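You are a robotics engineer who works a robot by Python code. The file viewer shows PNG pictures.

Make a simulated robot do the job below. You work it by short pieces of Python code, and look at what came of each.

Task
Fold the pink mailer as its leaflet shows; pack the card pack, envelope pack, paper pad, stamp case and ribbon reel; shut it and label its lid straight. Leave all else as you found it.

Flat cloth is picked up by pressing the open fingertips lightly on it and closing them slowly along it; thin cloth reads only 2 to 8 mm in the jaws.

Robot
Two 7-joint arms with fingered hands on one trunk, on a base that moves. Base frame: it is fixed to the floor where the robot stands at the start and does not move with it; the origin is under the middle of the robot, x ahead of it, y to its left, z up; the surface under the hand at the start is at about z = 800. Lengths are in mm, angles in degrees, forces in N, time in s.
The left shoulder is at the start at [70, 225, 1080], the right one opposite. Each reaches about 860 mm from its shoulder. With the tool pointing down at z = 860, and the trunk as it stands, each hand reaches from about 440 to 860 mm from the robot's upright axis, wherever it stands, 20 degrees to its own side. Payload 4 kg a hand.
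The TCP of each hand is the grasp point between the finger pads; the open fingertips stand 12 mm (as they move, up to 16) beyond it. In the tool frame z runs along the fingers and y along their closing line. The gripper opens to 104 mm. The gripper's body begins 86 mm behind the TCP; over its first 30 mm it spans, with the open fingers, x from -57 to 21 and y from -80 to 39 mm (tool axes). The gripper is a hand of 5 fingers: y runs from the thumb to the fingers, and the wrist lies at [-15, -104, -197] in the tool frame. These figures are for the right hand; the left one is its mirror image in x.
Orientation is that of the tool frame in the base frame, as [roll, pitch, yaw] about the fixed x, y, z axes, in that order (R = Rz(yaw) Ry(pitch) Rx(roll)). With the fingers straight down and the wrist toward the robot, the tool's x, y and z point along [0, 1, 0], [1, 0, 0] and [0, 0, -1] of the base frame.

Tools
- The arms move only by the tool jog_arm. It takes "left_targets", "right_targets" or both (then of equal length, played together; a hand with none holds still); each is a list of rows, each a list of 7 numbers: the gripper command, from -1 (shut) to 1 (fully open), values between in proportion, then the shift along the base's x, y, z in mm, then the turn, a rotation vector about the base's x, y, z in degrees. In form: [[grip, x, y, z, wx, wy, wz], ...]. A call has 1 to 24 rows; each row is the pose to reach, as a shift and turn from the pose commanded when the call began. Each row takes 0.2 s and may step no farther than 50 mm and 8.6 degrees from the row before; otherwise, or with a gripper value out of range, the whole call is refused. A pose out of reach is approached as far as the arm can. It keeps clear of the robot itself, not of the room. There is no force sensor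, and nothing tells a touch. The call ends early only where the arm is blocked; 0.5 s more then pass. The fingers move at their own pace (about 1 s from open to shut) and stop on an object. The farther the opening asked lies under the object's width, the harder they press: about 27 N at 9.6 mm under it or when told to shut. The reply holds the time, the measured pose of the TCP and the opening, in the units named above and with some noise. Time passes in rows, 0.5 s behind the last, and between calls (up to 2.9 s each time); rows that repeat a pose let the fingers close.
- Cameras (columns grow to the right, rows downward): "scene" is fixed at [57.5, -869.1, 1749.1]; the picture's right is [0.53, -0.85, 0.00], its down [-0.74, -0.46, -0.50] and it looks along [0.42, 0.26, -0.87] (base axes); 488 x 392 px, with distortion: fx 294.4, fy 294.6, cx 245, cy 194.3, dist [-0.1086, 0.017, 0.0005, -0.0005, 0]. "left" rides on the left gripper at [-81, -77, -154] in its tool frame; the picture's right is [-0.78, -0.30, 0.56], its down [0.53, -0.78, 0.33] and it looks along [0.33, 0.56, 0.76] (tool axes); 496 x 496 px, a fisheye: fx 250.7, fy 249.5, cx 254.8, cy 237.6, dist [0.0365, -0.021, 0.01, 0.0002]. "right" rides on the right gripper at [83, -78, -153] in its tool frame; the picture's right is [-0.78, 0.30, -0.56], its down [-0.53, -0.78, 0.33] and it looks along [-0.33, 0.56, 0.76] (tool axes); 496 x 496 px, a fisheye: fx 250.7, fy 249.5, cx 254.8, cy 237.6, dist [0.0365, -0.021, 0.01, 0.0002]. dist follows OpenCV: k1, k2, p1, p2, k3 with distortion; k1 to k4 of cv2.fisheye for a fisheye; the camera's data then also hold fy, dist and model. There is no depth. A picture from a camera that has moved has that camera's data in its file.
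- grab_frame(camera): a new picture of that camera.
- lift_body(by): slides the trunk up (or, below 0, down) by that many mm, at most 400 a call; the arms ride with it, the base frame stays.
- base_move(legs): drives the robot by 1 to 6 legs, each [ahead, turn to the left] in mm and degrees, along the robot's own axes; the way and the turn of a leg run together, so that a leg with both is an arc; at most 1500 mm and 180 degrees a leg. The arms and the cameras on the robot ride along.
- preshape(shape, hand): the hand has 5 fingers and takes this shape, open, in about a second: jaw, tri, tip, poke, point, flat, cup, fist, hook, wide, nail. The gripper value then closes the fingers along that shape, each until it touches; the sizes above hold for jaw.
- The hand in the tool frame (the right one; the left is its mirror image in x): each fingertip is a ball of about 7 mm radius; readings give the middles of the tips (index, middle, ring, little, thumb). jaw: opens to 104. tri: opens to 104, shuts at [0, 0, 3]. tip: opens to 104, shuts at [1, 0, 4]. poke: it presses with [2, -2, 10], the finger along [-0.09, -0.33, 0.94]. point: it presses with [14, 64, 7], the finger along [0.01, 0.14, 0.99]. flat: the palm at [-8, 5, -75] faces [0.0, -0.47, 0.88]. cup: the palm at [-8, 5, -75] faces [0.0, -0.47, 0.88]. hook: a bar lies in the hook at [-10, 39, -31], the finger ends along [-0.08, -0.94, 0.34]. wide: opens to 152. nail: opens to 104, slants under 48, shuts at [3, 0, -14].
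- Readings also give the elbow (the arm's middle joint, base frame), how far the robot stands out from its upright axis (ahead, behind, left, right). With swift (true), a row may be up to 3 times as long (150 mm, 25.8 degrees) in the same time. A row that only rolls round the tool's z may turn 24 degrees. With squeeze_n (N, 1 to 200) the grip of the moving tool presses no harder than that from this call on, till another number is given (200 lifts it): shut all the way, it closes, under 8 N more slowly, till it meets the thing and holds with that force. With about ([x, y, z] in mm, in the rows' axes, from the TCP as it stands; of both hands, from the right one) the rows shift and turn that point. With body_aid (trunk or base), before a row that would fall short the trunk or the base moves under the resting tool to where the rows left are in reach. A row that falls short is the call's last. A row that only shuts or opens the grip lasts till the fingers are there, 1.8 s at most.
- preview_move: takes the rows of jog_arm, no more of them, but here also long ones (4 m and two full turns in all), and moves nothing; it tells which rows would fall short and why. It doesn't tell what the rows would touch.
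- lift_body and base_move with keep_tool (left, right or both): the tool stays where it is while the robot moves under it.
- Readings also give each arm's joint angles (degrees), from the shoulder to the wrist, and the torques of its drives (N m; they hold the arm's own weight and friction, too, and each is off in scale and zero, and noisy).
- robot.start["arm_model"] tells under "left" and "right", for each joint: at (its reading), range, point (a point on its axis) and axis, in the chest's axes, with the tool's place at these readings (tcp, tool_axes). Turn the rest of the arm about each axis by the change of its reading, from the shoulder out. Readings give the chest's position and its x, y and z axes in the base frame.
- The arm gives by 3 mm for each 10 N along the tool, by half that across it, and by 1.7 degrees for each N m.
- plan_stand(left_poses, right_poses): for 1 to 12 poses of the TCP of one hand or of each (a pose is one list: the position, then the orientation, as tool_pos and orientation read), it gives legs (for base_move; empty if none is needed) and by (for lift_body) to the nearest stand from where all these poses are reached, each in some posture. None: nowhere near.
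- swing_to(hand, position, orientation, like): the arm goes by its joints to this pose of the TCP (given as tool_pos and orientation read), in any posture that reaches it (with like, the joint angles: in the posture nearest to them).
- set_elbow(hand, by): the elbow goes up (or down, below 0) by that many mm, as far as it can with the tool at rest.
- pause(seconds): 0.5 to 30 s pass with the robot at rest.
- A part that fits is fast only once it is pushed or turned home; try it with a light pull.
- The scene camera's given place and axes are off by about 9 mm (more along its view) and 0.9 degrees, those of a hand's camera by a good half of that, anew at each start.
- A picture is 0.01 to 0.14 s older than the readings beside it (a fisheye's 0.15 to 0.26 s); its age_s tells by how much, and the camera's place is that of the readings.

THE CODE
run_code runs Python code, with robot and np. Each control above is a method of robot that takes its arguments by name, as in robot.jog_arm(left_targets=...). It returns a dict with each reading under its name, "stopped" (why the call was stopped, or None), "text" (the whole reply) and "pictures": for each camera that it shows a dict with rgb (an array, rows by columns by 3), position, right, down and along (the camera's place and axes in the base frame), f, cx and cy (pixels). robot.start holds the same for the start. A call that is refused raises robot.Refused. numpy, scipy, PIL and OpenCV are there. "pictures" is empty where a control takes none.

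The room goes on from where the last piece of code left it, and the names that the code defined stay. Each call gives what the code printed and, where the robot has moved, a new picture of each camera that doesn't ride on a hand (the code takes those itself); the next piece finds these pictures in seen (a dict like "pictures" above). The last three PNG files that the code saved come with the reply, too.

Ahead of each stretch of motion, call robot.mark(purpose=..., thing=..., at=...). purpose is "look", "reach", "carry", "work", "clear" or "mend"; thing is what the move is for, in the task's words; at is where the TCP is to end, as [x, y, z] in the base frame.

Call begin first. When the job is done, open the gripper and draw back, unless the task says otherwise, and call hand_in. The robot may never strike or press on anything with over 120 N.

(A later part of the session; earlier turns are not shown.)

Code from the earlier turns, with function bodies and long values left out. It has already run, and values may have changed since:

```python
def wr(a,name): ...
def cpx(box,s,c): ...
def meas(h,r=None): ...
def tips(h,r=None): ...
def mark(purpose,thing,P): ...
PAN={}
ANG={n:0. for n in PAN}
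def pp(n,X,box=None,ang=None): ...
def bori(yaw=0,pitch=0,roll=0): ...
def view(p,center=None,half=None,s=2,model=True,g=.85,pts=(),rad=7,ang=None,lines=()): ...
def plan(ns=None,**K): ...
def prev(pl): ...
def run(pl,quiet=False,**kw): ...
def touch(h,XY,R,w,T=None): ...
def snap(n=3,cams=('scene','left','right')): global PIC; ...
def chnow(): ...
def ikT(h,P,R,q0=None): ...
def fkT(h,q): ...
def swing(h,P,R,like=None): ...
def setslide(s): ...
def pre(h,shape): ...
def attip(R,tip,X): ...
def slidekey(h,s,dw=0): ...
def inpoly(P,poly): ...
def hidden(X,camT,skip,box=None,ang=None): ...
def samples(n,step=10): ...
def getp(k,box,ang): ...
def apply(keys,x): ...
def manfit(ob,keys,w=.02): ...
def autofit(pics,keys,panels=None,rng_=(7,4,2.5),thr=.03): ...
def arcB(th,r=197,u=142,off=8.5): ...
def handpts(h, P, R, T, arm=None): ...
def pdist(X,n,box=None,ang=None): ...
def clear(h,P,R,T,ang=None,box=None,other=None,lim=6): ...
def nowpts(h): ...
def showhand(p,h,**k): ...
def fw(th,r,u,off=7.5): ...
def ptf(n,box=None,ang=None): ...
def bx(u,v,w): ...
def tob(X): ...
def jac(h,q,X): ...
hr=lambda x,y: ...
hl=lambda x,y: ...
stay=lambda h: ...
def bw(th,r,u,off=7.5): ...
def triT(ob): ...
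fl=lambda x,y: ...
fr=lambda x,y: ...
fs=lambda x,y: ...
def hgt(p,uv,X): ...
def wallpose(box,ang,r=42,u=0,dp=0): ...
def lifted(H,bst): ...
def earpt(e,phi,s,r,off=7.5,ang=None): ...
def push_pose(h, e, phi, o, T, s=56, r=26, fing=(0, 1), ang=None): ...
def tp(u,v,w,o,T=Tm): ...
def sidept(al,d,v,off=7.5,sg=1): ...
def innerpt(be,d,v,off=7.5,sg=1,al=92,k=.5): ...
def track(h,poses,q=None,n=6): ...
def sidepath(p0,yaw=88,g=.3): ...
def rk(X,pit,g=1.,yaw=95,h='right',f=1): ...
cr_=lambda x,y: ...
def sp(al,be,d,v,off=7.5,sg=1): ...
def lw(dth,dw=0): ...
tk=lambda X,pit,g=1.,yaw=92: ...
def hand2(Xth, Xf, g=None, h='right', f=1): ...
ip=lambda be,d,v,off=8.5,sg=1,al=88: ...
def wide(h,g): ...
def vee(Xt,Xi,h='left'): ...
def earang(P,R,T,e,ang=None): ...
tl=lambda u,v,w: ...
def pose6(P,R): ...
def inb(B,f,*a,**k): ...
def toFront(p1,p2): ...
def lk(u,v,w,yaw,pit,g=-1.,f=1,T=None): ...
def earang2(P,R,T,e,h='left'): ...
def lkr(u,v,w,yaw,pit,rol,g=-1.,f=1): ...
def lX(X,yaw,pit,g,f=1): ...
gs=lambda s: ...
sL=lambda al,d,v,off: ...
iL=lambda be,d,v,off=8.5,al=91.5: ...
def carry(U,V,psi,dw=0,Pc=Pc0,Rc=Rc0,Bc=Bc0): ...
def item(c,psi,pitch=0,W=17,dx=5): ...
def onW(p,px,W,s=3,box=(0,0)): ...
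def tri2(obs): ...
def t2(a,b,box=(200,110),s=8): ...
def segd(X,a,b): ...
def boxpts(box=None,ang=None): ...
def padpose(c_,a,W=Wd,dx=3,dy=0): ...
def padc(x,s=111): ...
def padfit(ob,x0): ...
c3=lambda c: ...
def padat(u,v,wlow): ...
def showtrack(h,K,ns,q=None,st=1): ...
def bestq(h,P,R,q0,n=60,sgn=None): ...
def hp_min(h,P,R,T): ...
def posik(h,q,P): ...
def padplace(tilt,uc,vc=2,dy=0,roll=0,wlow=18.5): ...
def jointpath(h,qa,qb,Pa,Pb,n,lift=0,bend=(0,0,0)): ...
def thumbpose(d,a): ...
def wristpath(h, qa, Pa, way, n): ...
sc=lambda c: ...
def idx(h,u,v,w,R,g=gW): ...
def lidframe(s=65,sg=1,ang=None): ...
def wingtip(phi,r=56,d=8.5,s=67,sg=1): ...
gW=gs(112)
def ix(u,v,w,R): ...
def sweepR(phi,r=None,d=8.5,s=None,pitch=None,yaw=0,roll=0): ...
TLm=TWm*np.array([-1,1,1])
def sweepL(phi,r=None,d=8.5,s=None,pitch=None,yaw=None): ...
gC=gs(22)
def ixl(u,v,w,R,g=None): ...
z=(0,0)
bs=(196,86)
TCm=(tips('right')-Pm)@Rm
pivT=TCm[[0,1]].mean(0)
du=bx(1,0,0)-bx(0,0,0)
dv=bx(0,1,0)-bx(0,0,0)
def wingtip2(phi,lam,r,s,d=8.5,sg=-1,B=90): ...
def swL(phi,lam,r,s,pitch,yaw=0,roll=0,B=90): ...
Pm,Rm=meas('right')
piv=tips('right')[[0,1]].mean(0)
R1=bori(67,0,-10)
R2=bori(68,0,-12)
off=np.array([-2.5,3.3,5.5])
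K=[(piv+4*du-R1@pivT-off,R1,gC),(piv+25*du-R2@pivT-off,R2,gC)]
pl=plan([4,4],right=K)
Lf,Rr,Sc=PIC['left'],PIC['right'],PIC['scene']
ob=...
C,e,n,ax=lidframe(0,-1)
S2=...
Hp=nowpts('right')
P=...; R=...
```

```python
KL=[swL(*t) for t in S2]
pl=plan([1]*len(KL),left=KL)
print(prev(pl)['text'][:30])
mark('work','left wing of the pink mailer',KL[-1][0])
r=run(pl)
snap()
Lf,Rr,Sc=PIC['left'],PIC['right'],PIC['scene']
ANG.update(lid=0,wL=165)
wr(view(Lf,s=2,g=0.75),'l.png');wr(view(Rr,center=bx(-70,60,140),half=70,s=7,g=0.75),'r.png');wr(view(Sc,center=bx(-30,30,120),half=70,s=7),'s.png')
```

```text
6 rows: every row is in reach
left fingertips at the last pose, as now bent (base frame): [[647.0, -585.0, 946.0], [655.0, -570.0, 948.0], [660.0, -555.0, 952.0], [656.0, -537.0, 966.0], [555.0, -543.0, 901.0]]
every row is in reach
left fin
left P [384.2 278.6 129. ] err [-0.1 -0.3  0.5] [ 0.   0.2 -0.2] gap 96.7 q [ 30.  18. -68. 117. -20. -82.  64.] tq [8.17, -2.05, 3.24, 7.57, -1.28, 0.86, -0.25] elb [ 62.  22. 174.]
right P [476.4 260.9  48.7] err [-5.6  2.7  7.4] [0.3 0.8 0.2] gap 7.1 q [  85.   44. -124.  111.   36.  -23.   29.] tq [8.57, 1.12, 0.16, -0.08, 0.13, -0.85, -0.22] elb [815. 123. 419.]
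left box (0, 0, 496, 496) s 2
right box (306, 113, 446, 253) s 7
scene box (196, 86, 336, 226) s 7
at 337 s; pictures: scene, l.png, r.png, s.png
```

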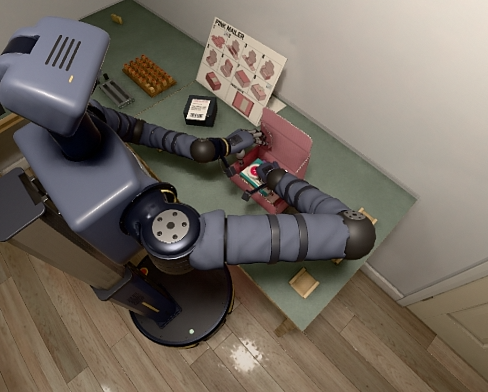

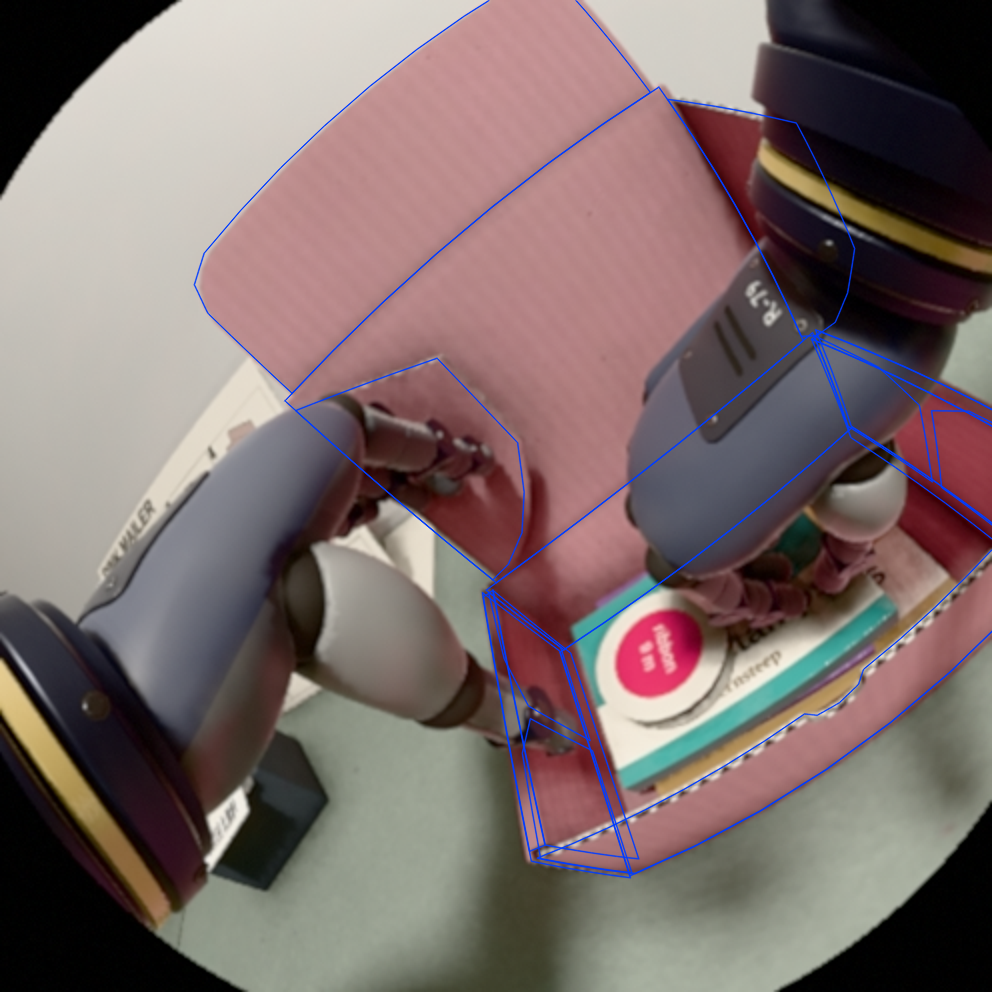

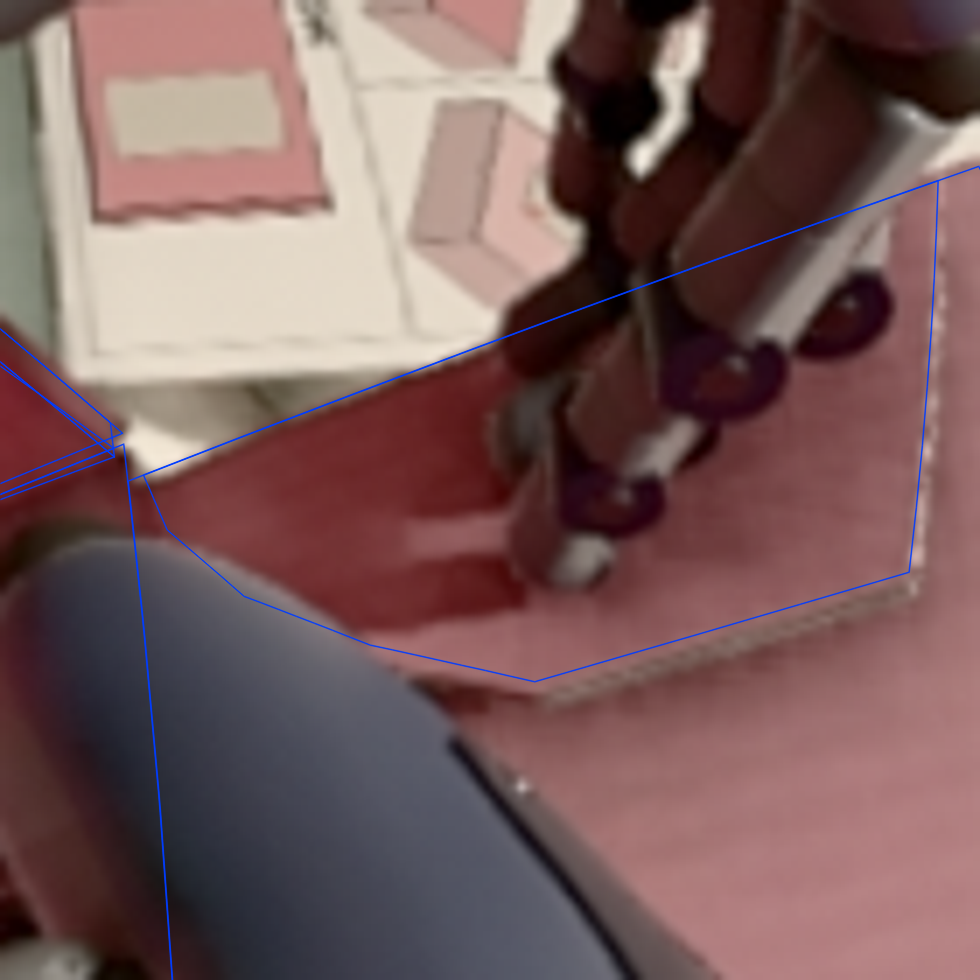

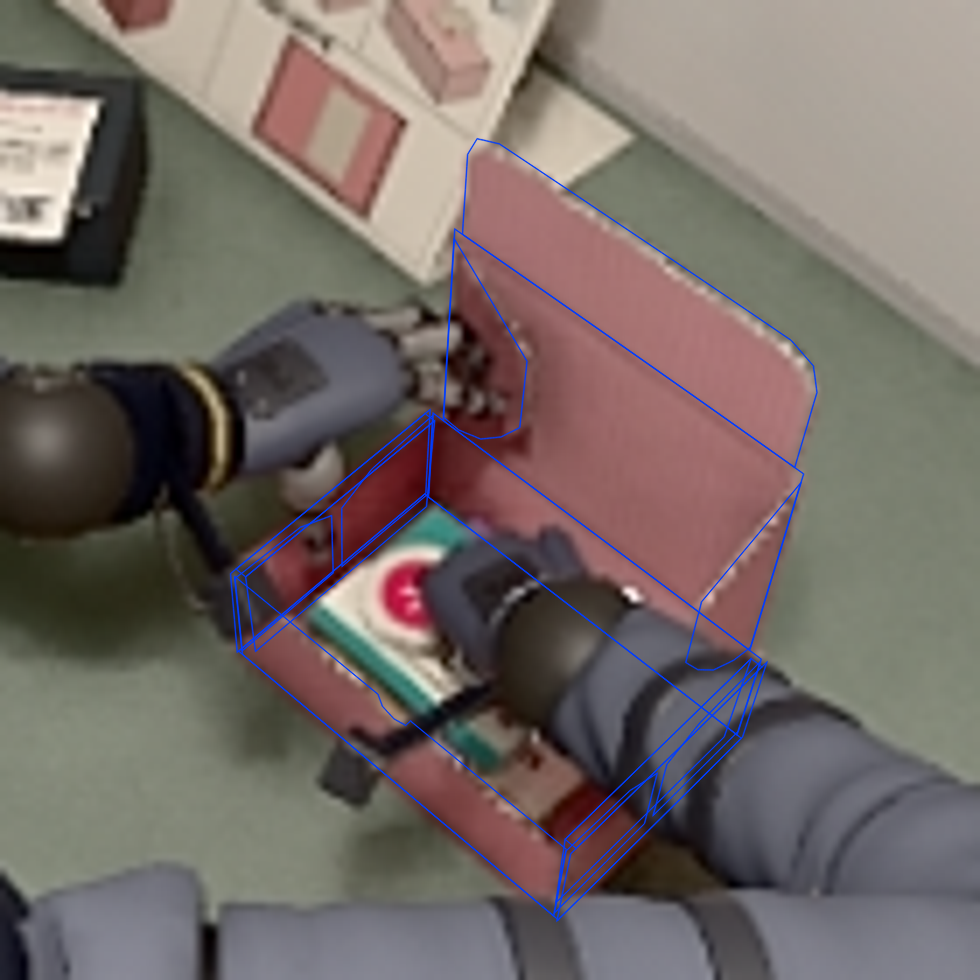

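```python
ANGr=dict(ANG); ANGr.update(lid=15,wL=90,wR=90,tuck=0,B=90)
def tuckQ(lam,tau,r,u,d=0,B=90):
    a=dict(ANG); a.update(lid=lam,tuck=tau,B=B)
    return pp('tuck',np.array([u,293.5+r,-d]),ang=a),a
def pinchL(lam,tau,r,pitch,g,u=-21,c=(0,-1.5,3.5),B=90,roll=0,yaw=0):
    R=bori(yaw,pitch,roll); Q,a=tuckQ(lam,tau,r,u,B=B); return Q-R@np.array(c),R,g
P0,R0,_=stay('left')
g55=gs(55)
KL=[(P0+4*dv,R0,gW),(P0+4.5*dv,R0,gW),ixl(-66,15,150,bori(-9,22)),ixl(-70,-40,158,bori(-8,18),gs(100)),(bx(-58,-88,215),bori(-5,20),gs(75)),(bx(-34,-55,295),bori(-2,24),g55),pinchL(15,0,92,27,g55)]
Pc,Rc,_=stay('right')
KR=[(Pc,Rc,gC),(Pc,Rc,gC),(bx(21,-22,68),bori(68,0,-12),gC),(bx(27,-46,104),bori(66,0,-12),gC),(bx(70,-92,135),bori(64,0,-8),gC),(bx(160,-85,180),bori(66,0,-4),gC),(bx(195,-45,205),bori(72,0,0),gC)]
ns=[1,1,2,2,3,4,3]
pl=plan(ns,left=KL,right=KR)
print(prev(pl)['text'][:30])
showtrack('left',KL+[pinchL(15,0,48,27,-1),pinchL(16,12,48,63,-1),pinchL(16,50,48,76,-1),pinchL(16,92,48,88,-1)],ns+[2,4,3,3],st=2); showtrack('right',KR,ns,st=2)
for (P,R,g),(P2,R2,g2) in list(zip(pl['left'],pl['right'])):
    T1,T2=wide('left',g),wide('right',g2)
    print(np.round(tob(P)),clear('left',P,R,T1,ang=ANGr,lim=12),np.round(tob(P2)),clear('right',P2,R2,T2,ang=ANGr,other=handpts('left',P,R,T1),lim=15))
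```

```text
16 rows: left hand would fall short: row 13 (row 13: the arm would meet the robot's body; short by 14.0 mm and 1.0 degrees; another posture of the arm reaches the last pose; with body_aid the robot looks for a place from which the rows are in reach)
left fingertips at the last pose, as now bent (base frame): [[647.0, -630.0, 1129.0], [652.0, -613.0, 1129.0], [654.0, -597.0, 1133.0], [646.0, -580.0, 1147.0], [551.0, -602.0, 1079.0]]
right fingertips at the last pose, as now bent (base frame): [[498.0, -800.0, 1002.0], [514.0, -807.0, 1002.0], [527.0, -815.0, 1006.0], [542.0, -821.0, 1018.0], [492.0, -821.0, 1003.0]]
left hand would fall short: ro
0 [384. 283. 129.] [ 30.  19. -67. 117. -19. -82.  64.] 0.0 [ 64.  23. 178.]
2 [381. 267. 130.] [ 29.  19. -67. 120. -19. -84.  63.] 0.0 [ 60.  17. 176.]
4 [377. 202. 136.] [ 25.  19. -70. 129. -21. -95.  62.] 0.2 [ 63.  -2. 164.]
6 [382. 181. 161.] [  26.   15.  -71.  133.  -22. -104.   59.] 0.1 [ 87.   3. 160.]
8 [403. 187. 215.] [  31.    5.  -69.  133.  -23. -114.   55.] 0.2 [139.  34. 171.]
10 [415. 199. 262.] [  27.   -7.  -61.  131.  -33. -114.   39.] 0.3 [206.  13. 163.]
12 [425. 221. 295.] [  30.  -12.  -57.  127.  -35. -114.   35.] 0.1 [236.  27. 178.]
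14 [433. 270. 306.] [  34.  -13.  -53.  119.  -33. -108.   37.] 0.1 [240.  45. 191.]
16 [434. 297. 288.] [  33.  -11.  -52.  115.  -32. -102.   39.] 0.1 [230.  44. 187.]
18 [434. 300. 264.] [ 30.  -8. -54. 114. -34. -97.  43.] 0.0 [214.  32. 176.]
20 [434. 296. 263.] [ 28.  -3. -61. 116. -45. -89.  51.] 0.0 [184.  20. 163.]
22 [435. 289. 262.] [ 26.   3. -70. 113. -61. -82.  63.] 0.0 [152.  10. 156.]
24 [435. 278. 255.] [ 26.   6. -75. 109. -74. -81.  74.] 0.2 [135.   4. 154.]
26 [436. 264. 237.] [ 25.   8. -80. 103. -86. -82.  83.] 0.2 [126.  -2. 152.]
28 [436. 262. 211.] [ 26.   8. -84.  92. -96. -86.  95.] 0.3 [127.   0. 153.]
29 [436. 262. 202.] [ 26.   7. -85.  88. -99. -88.  98.] 0.1 [130.   1. 153.]
0 [482. 258.  41.] [  85.   43. -125.  111.   36.  -23.   29.] 0.1 [813. 119. 416.]
2 [480. 258.  51.] [  87.   43. -125.  112.   37.  -23.   29.] 0.0 [814. 120. 423.]
4 [481. 248.  86.] [  92.   46. -126.  118.   40.  -27.   29.] 0.1 [823. 113. 446.]
6 [496. 216. 116.] [  95.   52. -126.  127.   41.  -31.   31.] 0.1 [849.  87. 458.]
8 [531. 189. 135.] [ 104.   60. -133.  132.   50.  -29.   22.] 0.0 [880.  45. 479.]
10 [577. 192. 158.] [ 120.   67. -146.  131.   78.  -24.   -6.] 0.2 [900.   0. 506.]
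12 [620. 200. 180.] [ 126.   76. -145.  126.  102.  -34.  -33.] 0.0 [919. -45. 490.]
14 [646. 230. 199.] [ 124.   74. -139.  115.  121.  -43.  -52.] 0.0 [915. -33. 495.]
15 [653. 242. 205.] [ 122.   72. -137.  110.  126.  -46.  -57.] 0.2 [911. -23. 499.]
[-72.   9. 129.] {'lid:f2': -9.2, 'lid:f3': -4.4, 'lid:f0': -8.9, 'lid:f1': -8.7, 'tuck:f2': 7.2, 'tuck:f3': 9.1, 'tuck:f1': 7.2, 'wL:palm': 5.0, 'wL:f3': -4.4, 'wL:f2': -2.7} [ 25. -20.  41.] {'wR:wrist': 8.7, 'hands': (45, 'cam')}
[-72.  10. 129.] {'lid:f2': -9.7, 'lid:f3': -4.4, 'lid:f0': -9.4, 'lid:f1': -8.7, 'tuck:f2': 7.0, 'tuck:f3': 9.0, 'tuck:f1': 7.0, 'wL:palm': 4.7, 'wL:f3': -4.4, 'wL:f2': -2.7} [ 25. -20.  41.] {'wR:wrist': 8.7, 'hands': (45, 'cam')}
[-76.  -7. 130.] {'lid:f2': -3.1, 'lid:f3': 2.6, 'lid:f0': 2.5, 'lid:f1': -0.2, 'wL:f2': -5.1, 'wL:f3': -1.0} [ 23. -21.  51.] {'wR:wrist': 14.2, 'hands': (42, 'cam')}
[-81. -37. 132.] {'wL:f2': -7.2, 'wL:f3': 3.7, 'wL:f1': 10.6} [ 21. -22.  68.] {'hands': (42, 'cam')}
[-83. -71. 136.] {'wL:f2': -6.6, 'wL:f3': 6.4, 'wL:f1': 10.1} [ 23. -31.  86.] {'hands': (40, 'palm')}
[-84. -93. 144.] {} [ 27. -46. 104.] {'hands': (43, 'palm')}
[-79. -92. 161.] {} [ 36. -64. 116.] {'hands': (39, 'cam')}
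[-68. -91. 189.] {} [ 52. -83. 125.] {'hands': (43, 'cam')}
[-58. -88. 215.] {} [ 70. -92. 135.] {'hands': (53, 'cam')}
[-51. -84. 238.] {} [ 91. -92. 146.] {'hands': (69, 'cam')}
[-45. -76. 262.] {} [117. -91. 158.] {'hands': (89, 'cam')}
[-39. -67. 283.] {} [141. -89. 170.] {'hands': (108, 'cam')}
[-34. -55. 295.] {} [160. -85. 180.] {'hands': (121, 'cam')}
[-29. -34. 301.] {} [175. -74. 190.] {'hands': (129, 'cam')}
[-24.  -6. 306.] {} [187. -57. 199.] {'hands': (138, 'cam')}
[-21.  13. 308.] {} [195. -45. 205.] {'hands': (143, 'cam')}
at 337 s; pictures: scene
```

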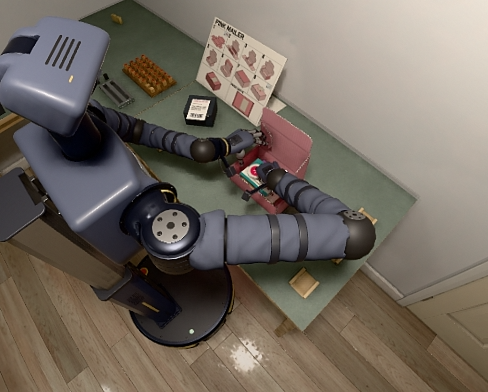

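```python
KL=[(P0+4*dv,R0,gW),(P0+4.5*dv,R0,gW),ixl(-66,12,152,bori(-9,26)),ixl(-70,-42,165,bori(-8,30),gs(100)),(bx(-58,-80,212),bori(-5,37),gs(75)),(bx(-34,-50,285),bori(-2,43),g55),pinchL(15,0,84,45,g55)]
KR=[(Pc,Rc,gC),(Pc,Rc,gC),(bx(21,-22,68),bori(67,0,-12),gC),(bx(28,-46,104),bori(62,0,-12),gC),(bx(78,-90,135),bori(55,0,-8),gC),(bx(160,-85,180),bori(48,0,-4),gs(60)),(bx(195,-50,205),bori(45,0,0),gs(100))]
ns=[1,1,2,2,3,3,3]
F=[pinchL(15,0,48,45,-1),pinchL(16,12,48,63,-1),pinchL(16,50,48,76,-1),pinchL(16,92,48,88,-1)]
pl=plan(ns+[1,3,2,2],left=KL+F)
print(prev(pl)['text'][:200])
pl=plan(ns,left=KL,right=KR)
print(prev(pl)['text'][:200])
showtrack('left',KL+F,ns+[2,4,3,3],st=2); showtrack('right',KR,ns,st=2)
for (P,R,g),(P2,R2,g2) in list(zip(pl['left'],pl['right']))[4:]:
    T1,T2=wide('left',g),wide('right',g2)
    print(np.round(tob(P)),clear('left',P,R,T1,ang=ANGr,lim=15),np.round(tob(P2)),clear('right',P2,R2,T2,ang=ANGr,other=handpts('left',P,R,T1),lim=15))
```

```text
23 rows: every row is in reach
left fingertips at the last pose, as now bent (base frame): [[576.0, -615.0, 1056.0], [580.0, -597.0, 1057.0], [580.0, -581.0, 1058.0], [566.0, -563.0, 1055.0], [573.0, -607.0, 944.0]]
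every row is in reach
left fingertips at the last pose, as now bent (base frame): [[576.0, -615.0, 1056.0], [580.0, -597.0, 1057.0], [580.0, -581.0, 1058.0], [566.0, -563.0, 1055.0], [573.0, -607.0, 9
15 rows: every row is in reach
left fingertips at the last pose, as now bent (base frame): [[639.0, -628.0, 1136.0], [643.0, -611.0, 1136.0], [645.0, -595.0, 1140.0], [633.0, -577.0, 1149.0], [562.0, -605.0, 1057.0]]
right fingertips at the last pose, as now bent (base frame): [[498.0, -800.0, 1002.0], [509.0, -813.0, 1002.0], [517.0, -826.0, 1006.0], [528.0, -839.0, 1018.0], [484.0, -816.0, 1003.0]]
every row is in reach
left fingertips at the last pose, as now bent (base frame): [[639.0, -628.0, 1136.0], [643.0, -611.0, 1136.0], [645.0, -595.0, 1140.0], [633.0, -577.0, 1149.0], [562.0, -605.0, 1
0 [384. 283. 129.] [ 30.  19. -67. 117. -19. -82.  64.] 0.0 [ 64.  23. 178.]
2 [381. 266. 129.] [ 29.  19. -68. 120. -21. -84.  64.] 0.1 [ 59.  14. 174.]
4 [377. 203. 133.] [ 23.  21. -74. 128. -32. -90.  66.] 0.0 [ 52. -18. 161.]
6 [382. 184. 156.] [ 22.  19. -78. 131. -41. -94.  65.] 0.1 [ 64. -24. 154.]
8 [402. 195. 212.] [  26.   11.  -77.  132.  -44. -100.   59.] 0.2 [108.   1. 155.]
10 [419. 213. 268.] [  31.    3.  -75.  130.  -46. -104.   53.] 0.2 [150.  31. 168.]
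12 [429. 247. 293.] [  35.    0.  -71.  125.  -44. -102.   53.] 0.1 [168.  51. 182.]
14 [435. 290. 300.] [ 38.  -1. -67. 118. -41. -98.  54.] 0.0 [171.  66. 194.]
16 [434. 299. 265.] [ 36.   2. -69. 115. -42. -93.  59.] 0.1 [157.  55. 185.]
18 [434. 295. 263.] [ 35.   4. -73. 114. -50. -91.  64.] 0.2 [145.  50. 181.]
20 [435. 286. 260.] [ 34.   7. -80. 111. -63. -89.  72.] 0.2 [131.  45. 178.]
22 [436. 269. 246.] [ 33.   8. -85. 107. -75. -89.  80.] 0.2 [123.  36. 173.]
24 [436. 263. 224.] [ 32.   9. -90.  98. -85. -91.  89.] 0.2 [122.  33. 171.]
26 [436. 262. 202.] [ 32.   7. -93.  88. -92. -95.  98.] 0.1 [129.  31. 169.]
0 [482. 258.  41.] [  85.   43. -125.  111.   36.  -23.   29.] 0.1 [813. 119. 416.]
2 [480. 258.  51.] [  86.   43. -125.  112.   37.  -24.   29.] 0.0 [814. 119. 422.]
4 [481. 247.  86.] [  90.   46. -124.  119.   39.  -29.   32.] 0.0 [826. 110. 439.]
6 [498. 216. 115.] [  92.   53. -122.  128.   37.  -37.   37.] 0.1 [853.  83. 445.]
8 [539. 191. 135.] [  97.   64. -125.  134.   43.  -36.   33.] 0.0 [889.  32. 458.]
10 [597. 196. 166.] [ 109.   76. -131.  134.   64.  -36.   14.] 0.0 [919. -36. 468.]
12 [635. 211. 191.] [ 115.   82. -130.  129.   82.  -39.   -2.] 0.3 [928. -69. 463.]
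14 [654. 237. 205.] [ 116.   81. -128.  122.   93.  -41.  -10.] 0.1 [926. -62. 468.]
[-82. -71. 133.] {'wL:f2': -4.6, 'wL:f3': 8.8, 'wL:f1': 11.1} [ 23. -31.  86.] {'hands': (39, 'palm')}
[-84. -91. 140.] {} [ 28. -46. 104.] {'hands': (43, 'palm')}
[-79. -89. 156.] {} [ 39. -63. 115.] {'hands': (38, 'cam')}
[-68. -85. 184.] {} [ 57. -81. 124.] {'hands': (31, 'cam')}
[-58. -80. 212.] {} [ 78. -90. 135.] {'hands': (30, 'cam')}
[-49. -73. 240.] {} [105. -90. 150.] {'hands': (40, 'cam')}
[-41. -63. 268.] {} [136. -88. 166.] {'hands': (54, 'cam')}
[-34. -50. 285.] {} [160. -85. 180.] {'hands': (64, 'cam')}
[-29. -29. 292.] {} [175. -75. 191.] {'hands': (71, 'cam')}
[-24.  -3. 297.] {} [188. -60. 200.] {'hands': (77, 'cam')}
[-21.  13. 300.] {} [195. -50. 205.] {'hands': (80, 'cam')}
at 337 s; pictures: scene
```

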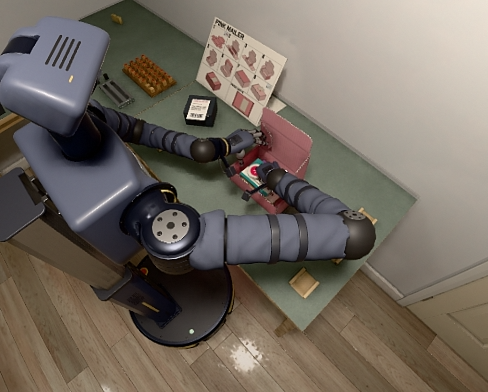

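```python
mark('reach','tuck flap of the pink mailer',KL[-1][0])
r=run(pl)
snap()
Lf,Rr,Sc=PIC['left'],PIC['right'],PIC['scene']
ANG.update(ANGr)
wr(view(Lf,s=2,g=0.75),'l.png');wr(view(Rr,s=2,g=0.75),'r.png');wr(view(Sc,center=bx(0,30,150),half=70,s=7),'s.png')
```

```text
left P [434.6 288.6 300.3] err [-0.  -1.2  0.1] [-0.1 -0.1 -0. ] gap 40.2 q [ 37.  -1. -67. 119. -42. -98.  54.] tq [8.66, -5.64, 2.75, 6.43, -1.19, 0.85, -0.34] elb [173.  67. 195.]
right P [652.3 238.8 207.9] err [-1.2  1.7  2.9] [-0.1  0.1 -0.2] gap 86.0 q [ 108.   82. -118.  122.   92.  -43.   -9.] tq [8.39, -2.99, 6.55, 0.33, 0.08, 0.72, -0.03] elb [929. -60. 460.]
left box (0, 0, 496, 496) s 2
right box (0, 0, 496, 496) s 2
scene box (203, 85, 343, 225) s 7
at 341 s; pictures: scene, l.png, r.png, s.png
```

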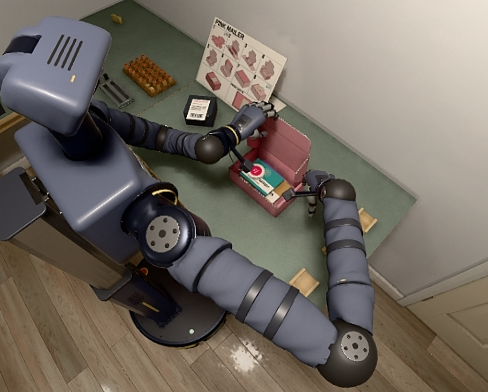

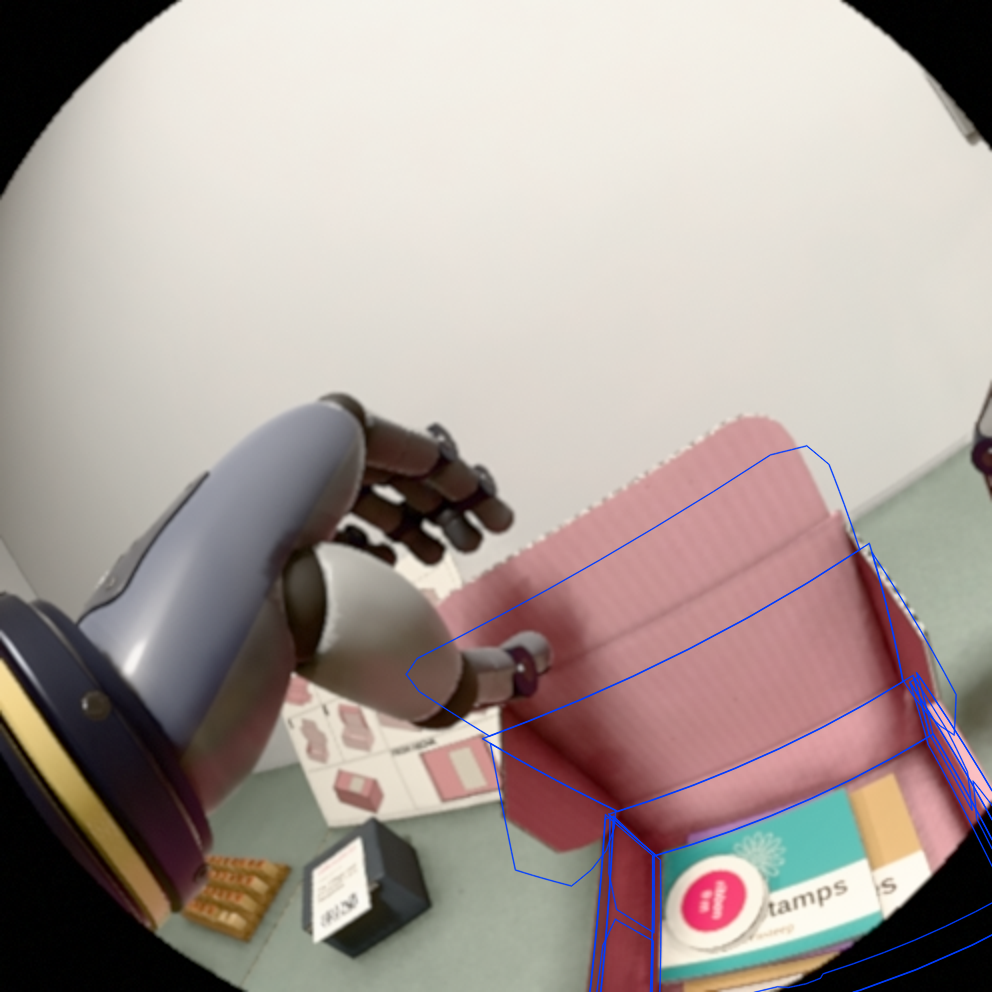

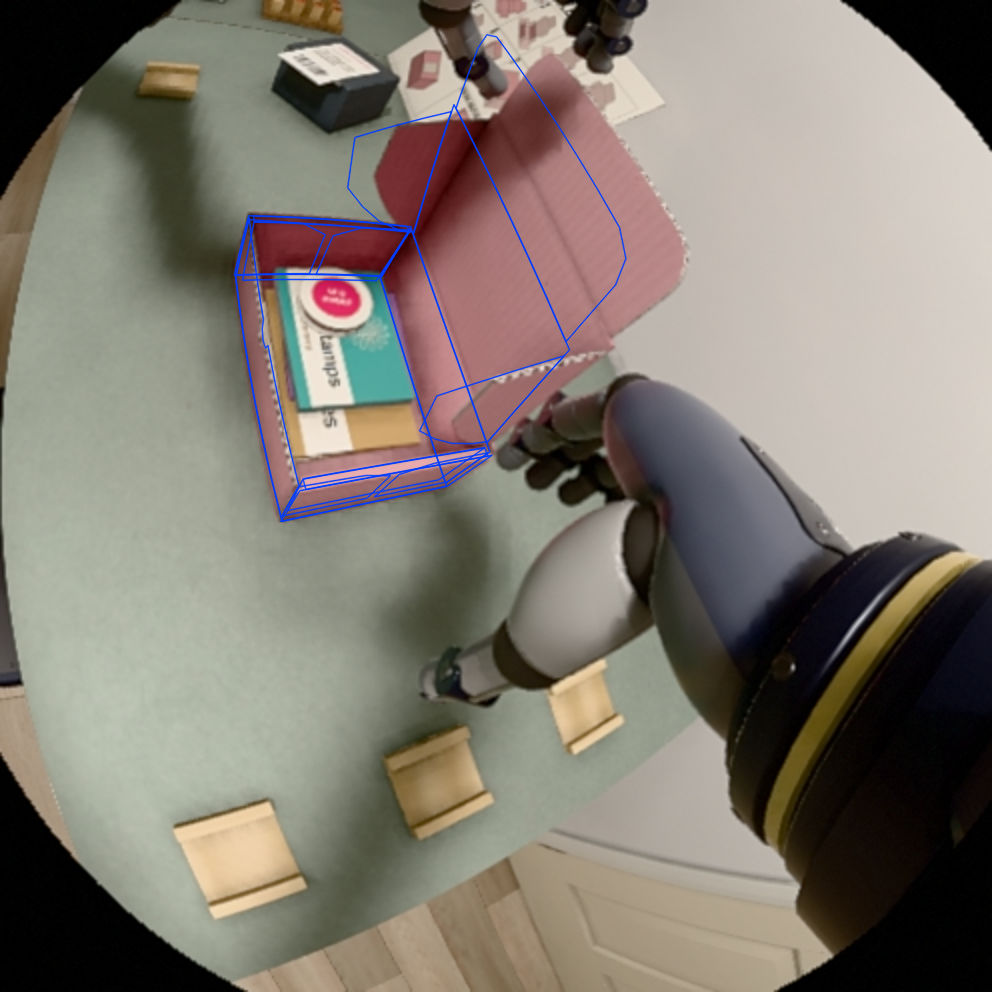

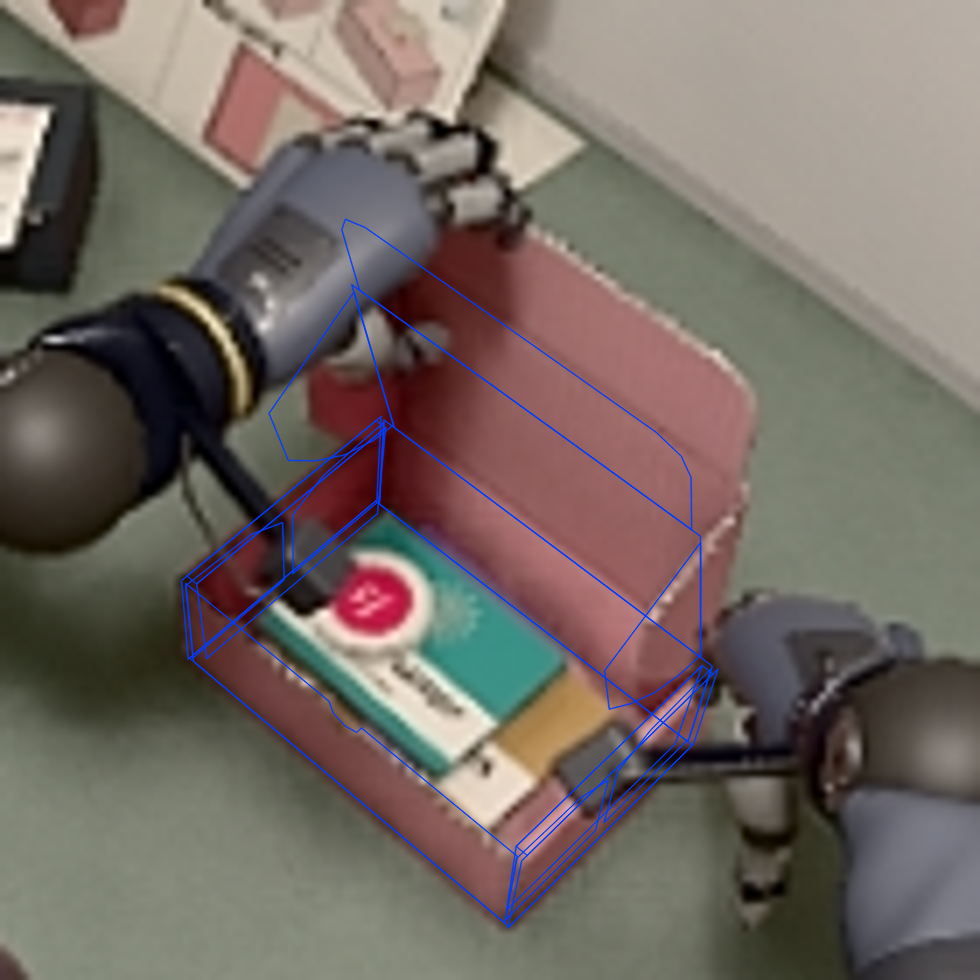

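```python
bs=(203,85)
ANG.update(lid=3)
ob=[(Rr,'lid',[105,293.5,0],cpx(z,2,(612,347))),(Lf,'lid',[105,293.5,0],cpx(z,2,(843,511))),(Sc,'lid',[105,293.5,0],cpx(bs,7,(749,492))),
    (Rr,'wR',[171.5,264,0],cpx(z,2,(495,381))),(Rr,'wR',[171.5,214,0],cpx(z,2,(453,420))),(Lf,'wR',[171.5,264,0],cpx(z,2,(926,636))),
    (Rr,'wL',[-171.5,264,0],cpx(z,2,(397,125))),(Rr,'wL',[-171.5,214,0],cpx(z,2,(374,178))),(Lf,'wL',[-171.5,264,0],cpx(z,2,(503,820))),(Lf,'wL',[-171.5,214,0],cpx(z,2,(560,853))),
    (Rr,'lid',[-105,287,0],cpx(z,2,(487,120))),
    (Rr,'tuck',[95,358,0],cpx(z,2,(687,265))),(Lf,'tuck',[95,358,0],cpx(z,2,(775,417))),(Sc,'tuck',[95,358,0],cpx(bs,7,(754,395))),
    (Rr,'F',[112.5,-149,0],cpx(z,2,(300,487))),(Rr,'F',[-112.5,-149,0],cpx(z,2,(250,217))),(Sc,'F',[112.5,-149,0],cpx(bs,7,(514,853))),(Sc,'F',[-112.5,-149,0],cpx(bs,7,(187,583)))]
manfit(ob,['U','V','psi','B','lid','wR','wL','tuck'])
wr(view(Lf,s=2,g=0.75),'l.png');wr(view(Rr,center=bx(0,30,150),half=130,s=4,g=0.75),'r.png')
print(np.round(tob(pp('tuck',np.array([-21,363.5,0.]))),1),np.round([tob(t) for t in tips('left')],1))
```

```text
{'U': 457.5, 'V': 278.0, 'psi': 2.7, 'B': 82.4, 'lid': 13.9, 'wR': 90.1, 'wL': 85.9, 'tuck': 3.0} [ 0.2  1.1 -1.7 -2.  -0.1 -0.1 -3.1  1.2  0.   0.7 -1.  -0.6 -1.7  1.  -0.3 -0.5  0.4 -0.9 -0.7 -0.6  0.8 -0.3 -3.3  1.2 -2.6 -3.4 -1.7  0.6 -0.3 -0.  -0.1
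  0.7  0.7  0.6  0.1  0. ]
left box (0, 0, 496, 496) s 2
right box (90, 3, 350, 263) s 4
[-21.   56.7 288. ] [[-16.5  34.1 317. ]
 [-33.7  33.1 316.7]
 [-49.6  31.5 319.7]
 [-64.7  24.7 329.5]
 [-22.2  -6.1 278.8]]
at 341 s; pictures: l.png, r.png
```

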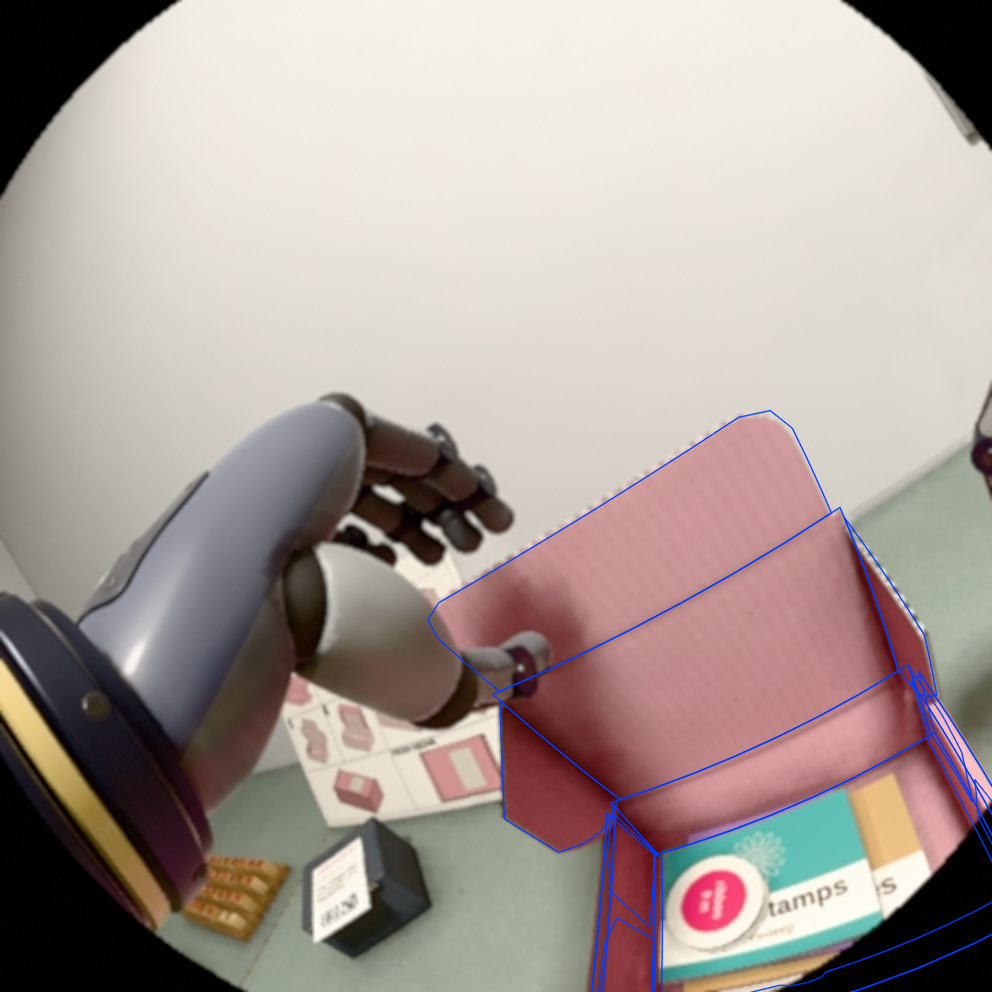

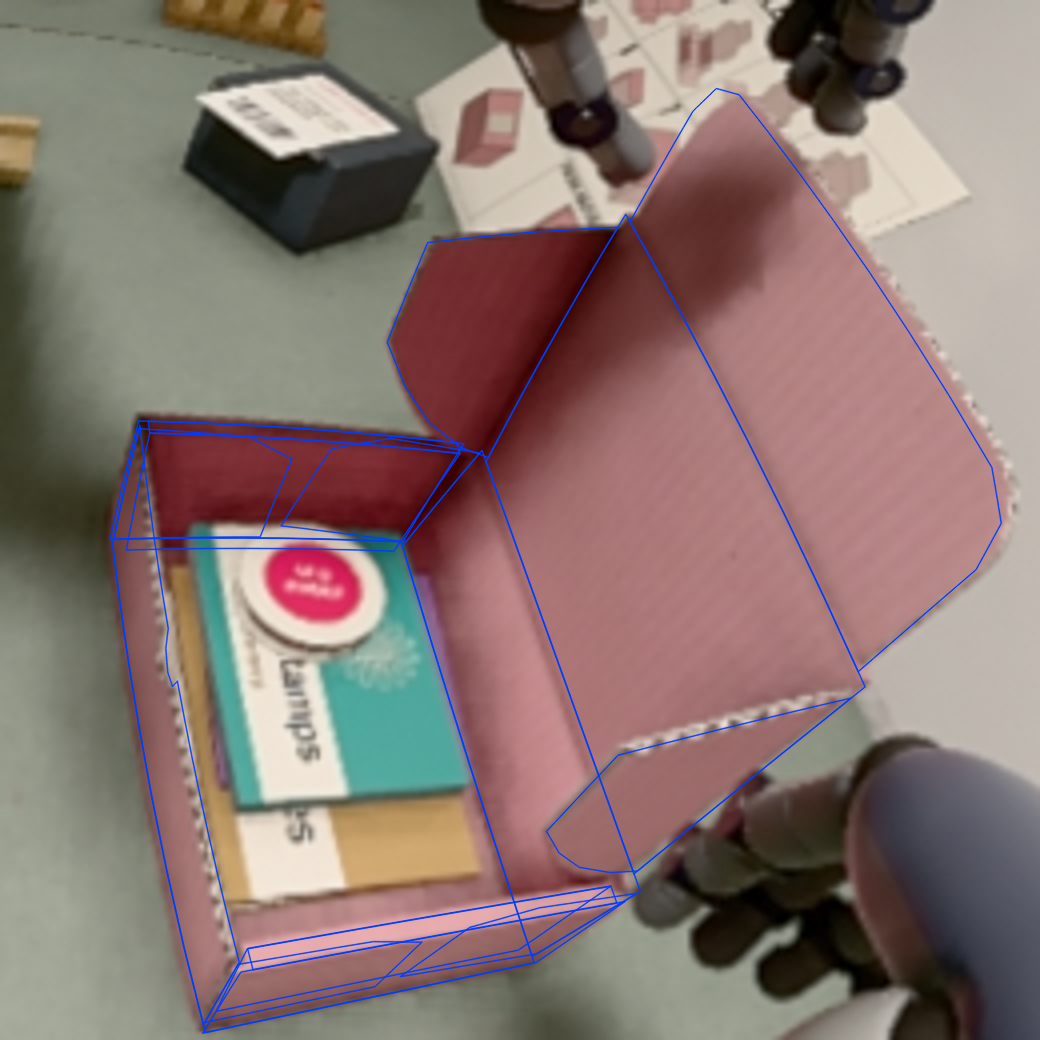

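```python
ANG['tuck']=0
manfit(ob[:11]+[(Rr,'tuck',[96,358,0],cpx((90,3),4,(1015,510))),(Lf,'B',[105,149,0],cpx(z,2,(906,678))),(Lf,'B',[-105,149,0],cpx(z,2,(617,806))),(Rr,'B',[112.5,149,0],cpx((90,3),4,(634,886)))],['B','lid','wR','wL'])
print(PAN['eBR']['poly'])
B0,L0=ANG['B'],ANG['lid']
print(np.round(tob(pp('tuck',np.array([-21,363.5,0.]))),1))
g50=gs(52)
KL=[pinchL(L0,0,86,43,g50,B=B0),pinchL(L0,0,47,40,g50,B=B0)]
pl=plan([3,3],left=KL)
for P,R,g in pl['left']: print(np.round(tob(P)),clear('left',P,R,wide('left',g),other=nowpts('right'),lim=25))
print(prev(pl)['text'][:60])
```

```text
{'B': 86.6, 'lid': 8.0, 'wR': 89.8, 'wL': 88.6} [ 0.2  0.7 -1.6 -2.4 -0.3 -0.1 -3.2  0.3 -1.4  0.3 -0.2 -1.5 -1.8  0.5 -1.4 -0.8  0.7 -1.1 -0.1  0.6  0.5 -1.   0.3  3.8 -2.3 -1.3  1.1 -0.6 -1.1  1.6]
[[112.5  77.5   0. ]
 [183.   77.5   0. ]
 [183.  131.5   0. ]
 [160.  144.    0. ]
 [112.5 147.    0. ]]
[-21.   61.4 289.7]
[-22.  28. 303.] {'tuck:f0': 24.2, 'tuck:f1': 23.9, 'hands': (79, 'cam')}
[-21.  48. 307.] {'tuck:th': 23.4, 'hands': (81, 'cam')}
[-21.  59. 309.] {'tuck:th': 12.3, 'hands': (85, 'cam')}
[-21.  61. 300.] {'tuck:th': 11.6, 'tuck:f0': 24.6, 'tuck:f1': 24.6, 'hands': (86, 'cam')}
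[-21.  62. 282.] {'tuck:f0': 15.3, 'tuck:th': 12.3, 'tuck:f3': 16.3, 'tuck:f2': 15.0, 'tuck:f1': 15.4, 'hands': (87, 'cam')}
[-21.  62. 270.] {'tuck:f0': 12.4, 'tuck:th': 13.0, 'tuck:f3': 7.3, 'tuck:f2': 12.4, 'tuck:f1': 13.4, 'hands': (90, 'cam')}
6 rows: every row is in reach
left fingertips at the last pose, as now bent (base frame): [[669.0, -635.0, 1084.0], [673.0, -619.0, 1084.0], [674.0, -603.0, 1088.0], [672.0, -586.0, 1098.0], [628.0, -620.0, 1049.0]]
every row is in reach
left fingertips at the last pose, as n
at 341 s; pictures: scene
```

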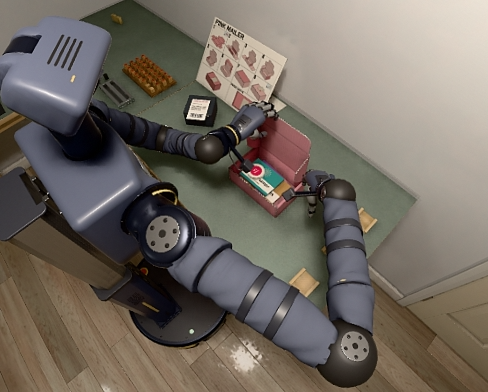

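```python
Pq,Rq,_=KL[-1]
pl=plan([3,3,1],left=KL+[(Pq,Rq,-1)])
mark('reach','tuck flap of the pink mailer',Pq)
r=run(pl,squeeze_n=40)
snap()
Lf,Rr,Sc=PIC['left'],PIC['right'],PIC['scene']
wr(view(Lf,s=2,g=0.75),'l.png');wr(view(Rr,center=bx(0,50,220),half=110,s=4,g=0.75),'r.png');wr(view(Sc,center=bx(0,30,150),half=70,s=7),'s.png')
print(np.round([tob(t) for t in tips('left')],1))
```

```text
left P [434.7 337.6 269.9] err [ 1.1 -1.5 -0.5] [ 0.2 -0.2 -0.1] gap 3.4 q [ 39.   0. -62. 111. -34. -91.  57.] tq [9.81, -5.22, 2.9, 5.8, -0.74, 0.42, -0.51] elb [165.  74. 200.]
right P [652.7 238.6 207.9] err [-0.9  1.5  2.9] [-0.1  0.1 -0.2] gap 86.0 q [ 108.   82. -118.  122.   92.  -43.   -9.] tq [7.86, -3.13, 6.35, 0.31, 0.08, 0.76, -0.02] elb [927. -60. 462.]
left box (0, 0, 496, 496) s 2
right box (152, -9, 372, 211) s 4
scene box (204, 86, 344, 226) s 7
[[-14.   68.5 269.7]
 [-31.4  68.3 270.2]
 [-46.8  66.1 273.9]
 [-61.9  64.8 289.1]
 [-20.1  49.8 255.9]]
at 345 s; pictures: scene, l.png, r.png, s.png
```

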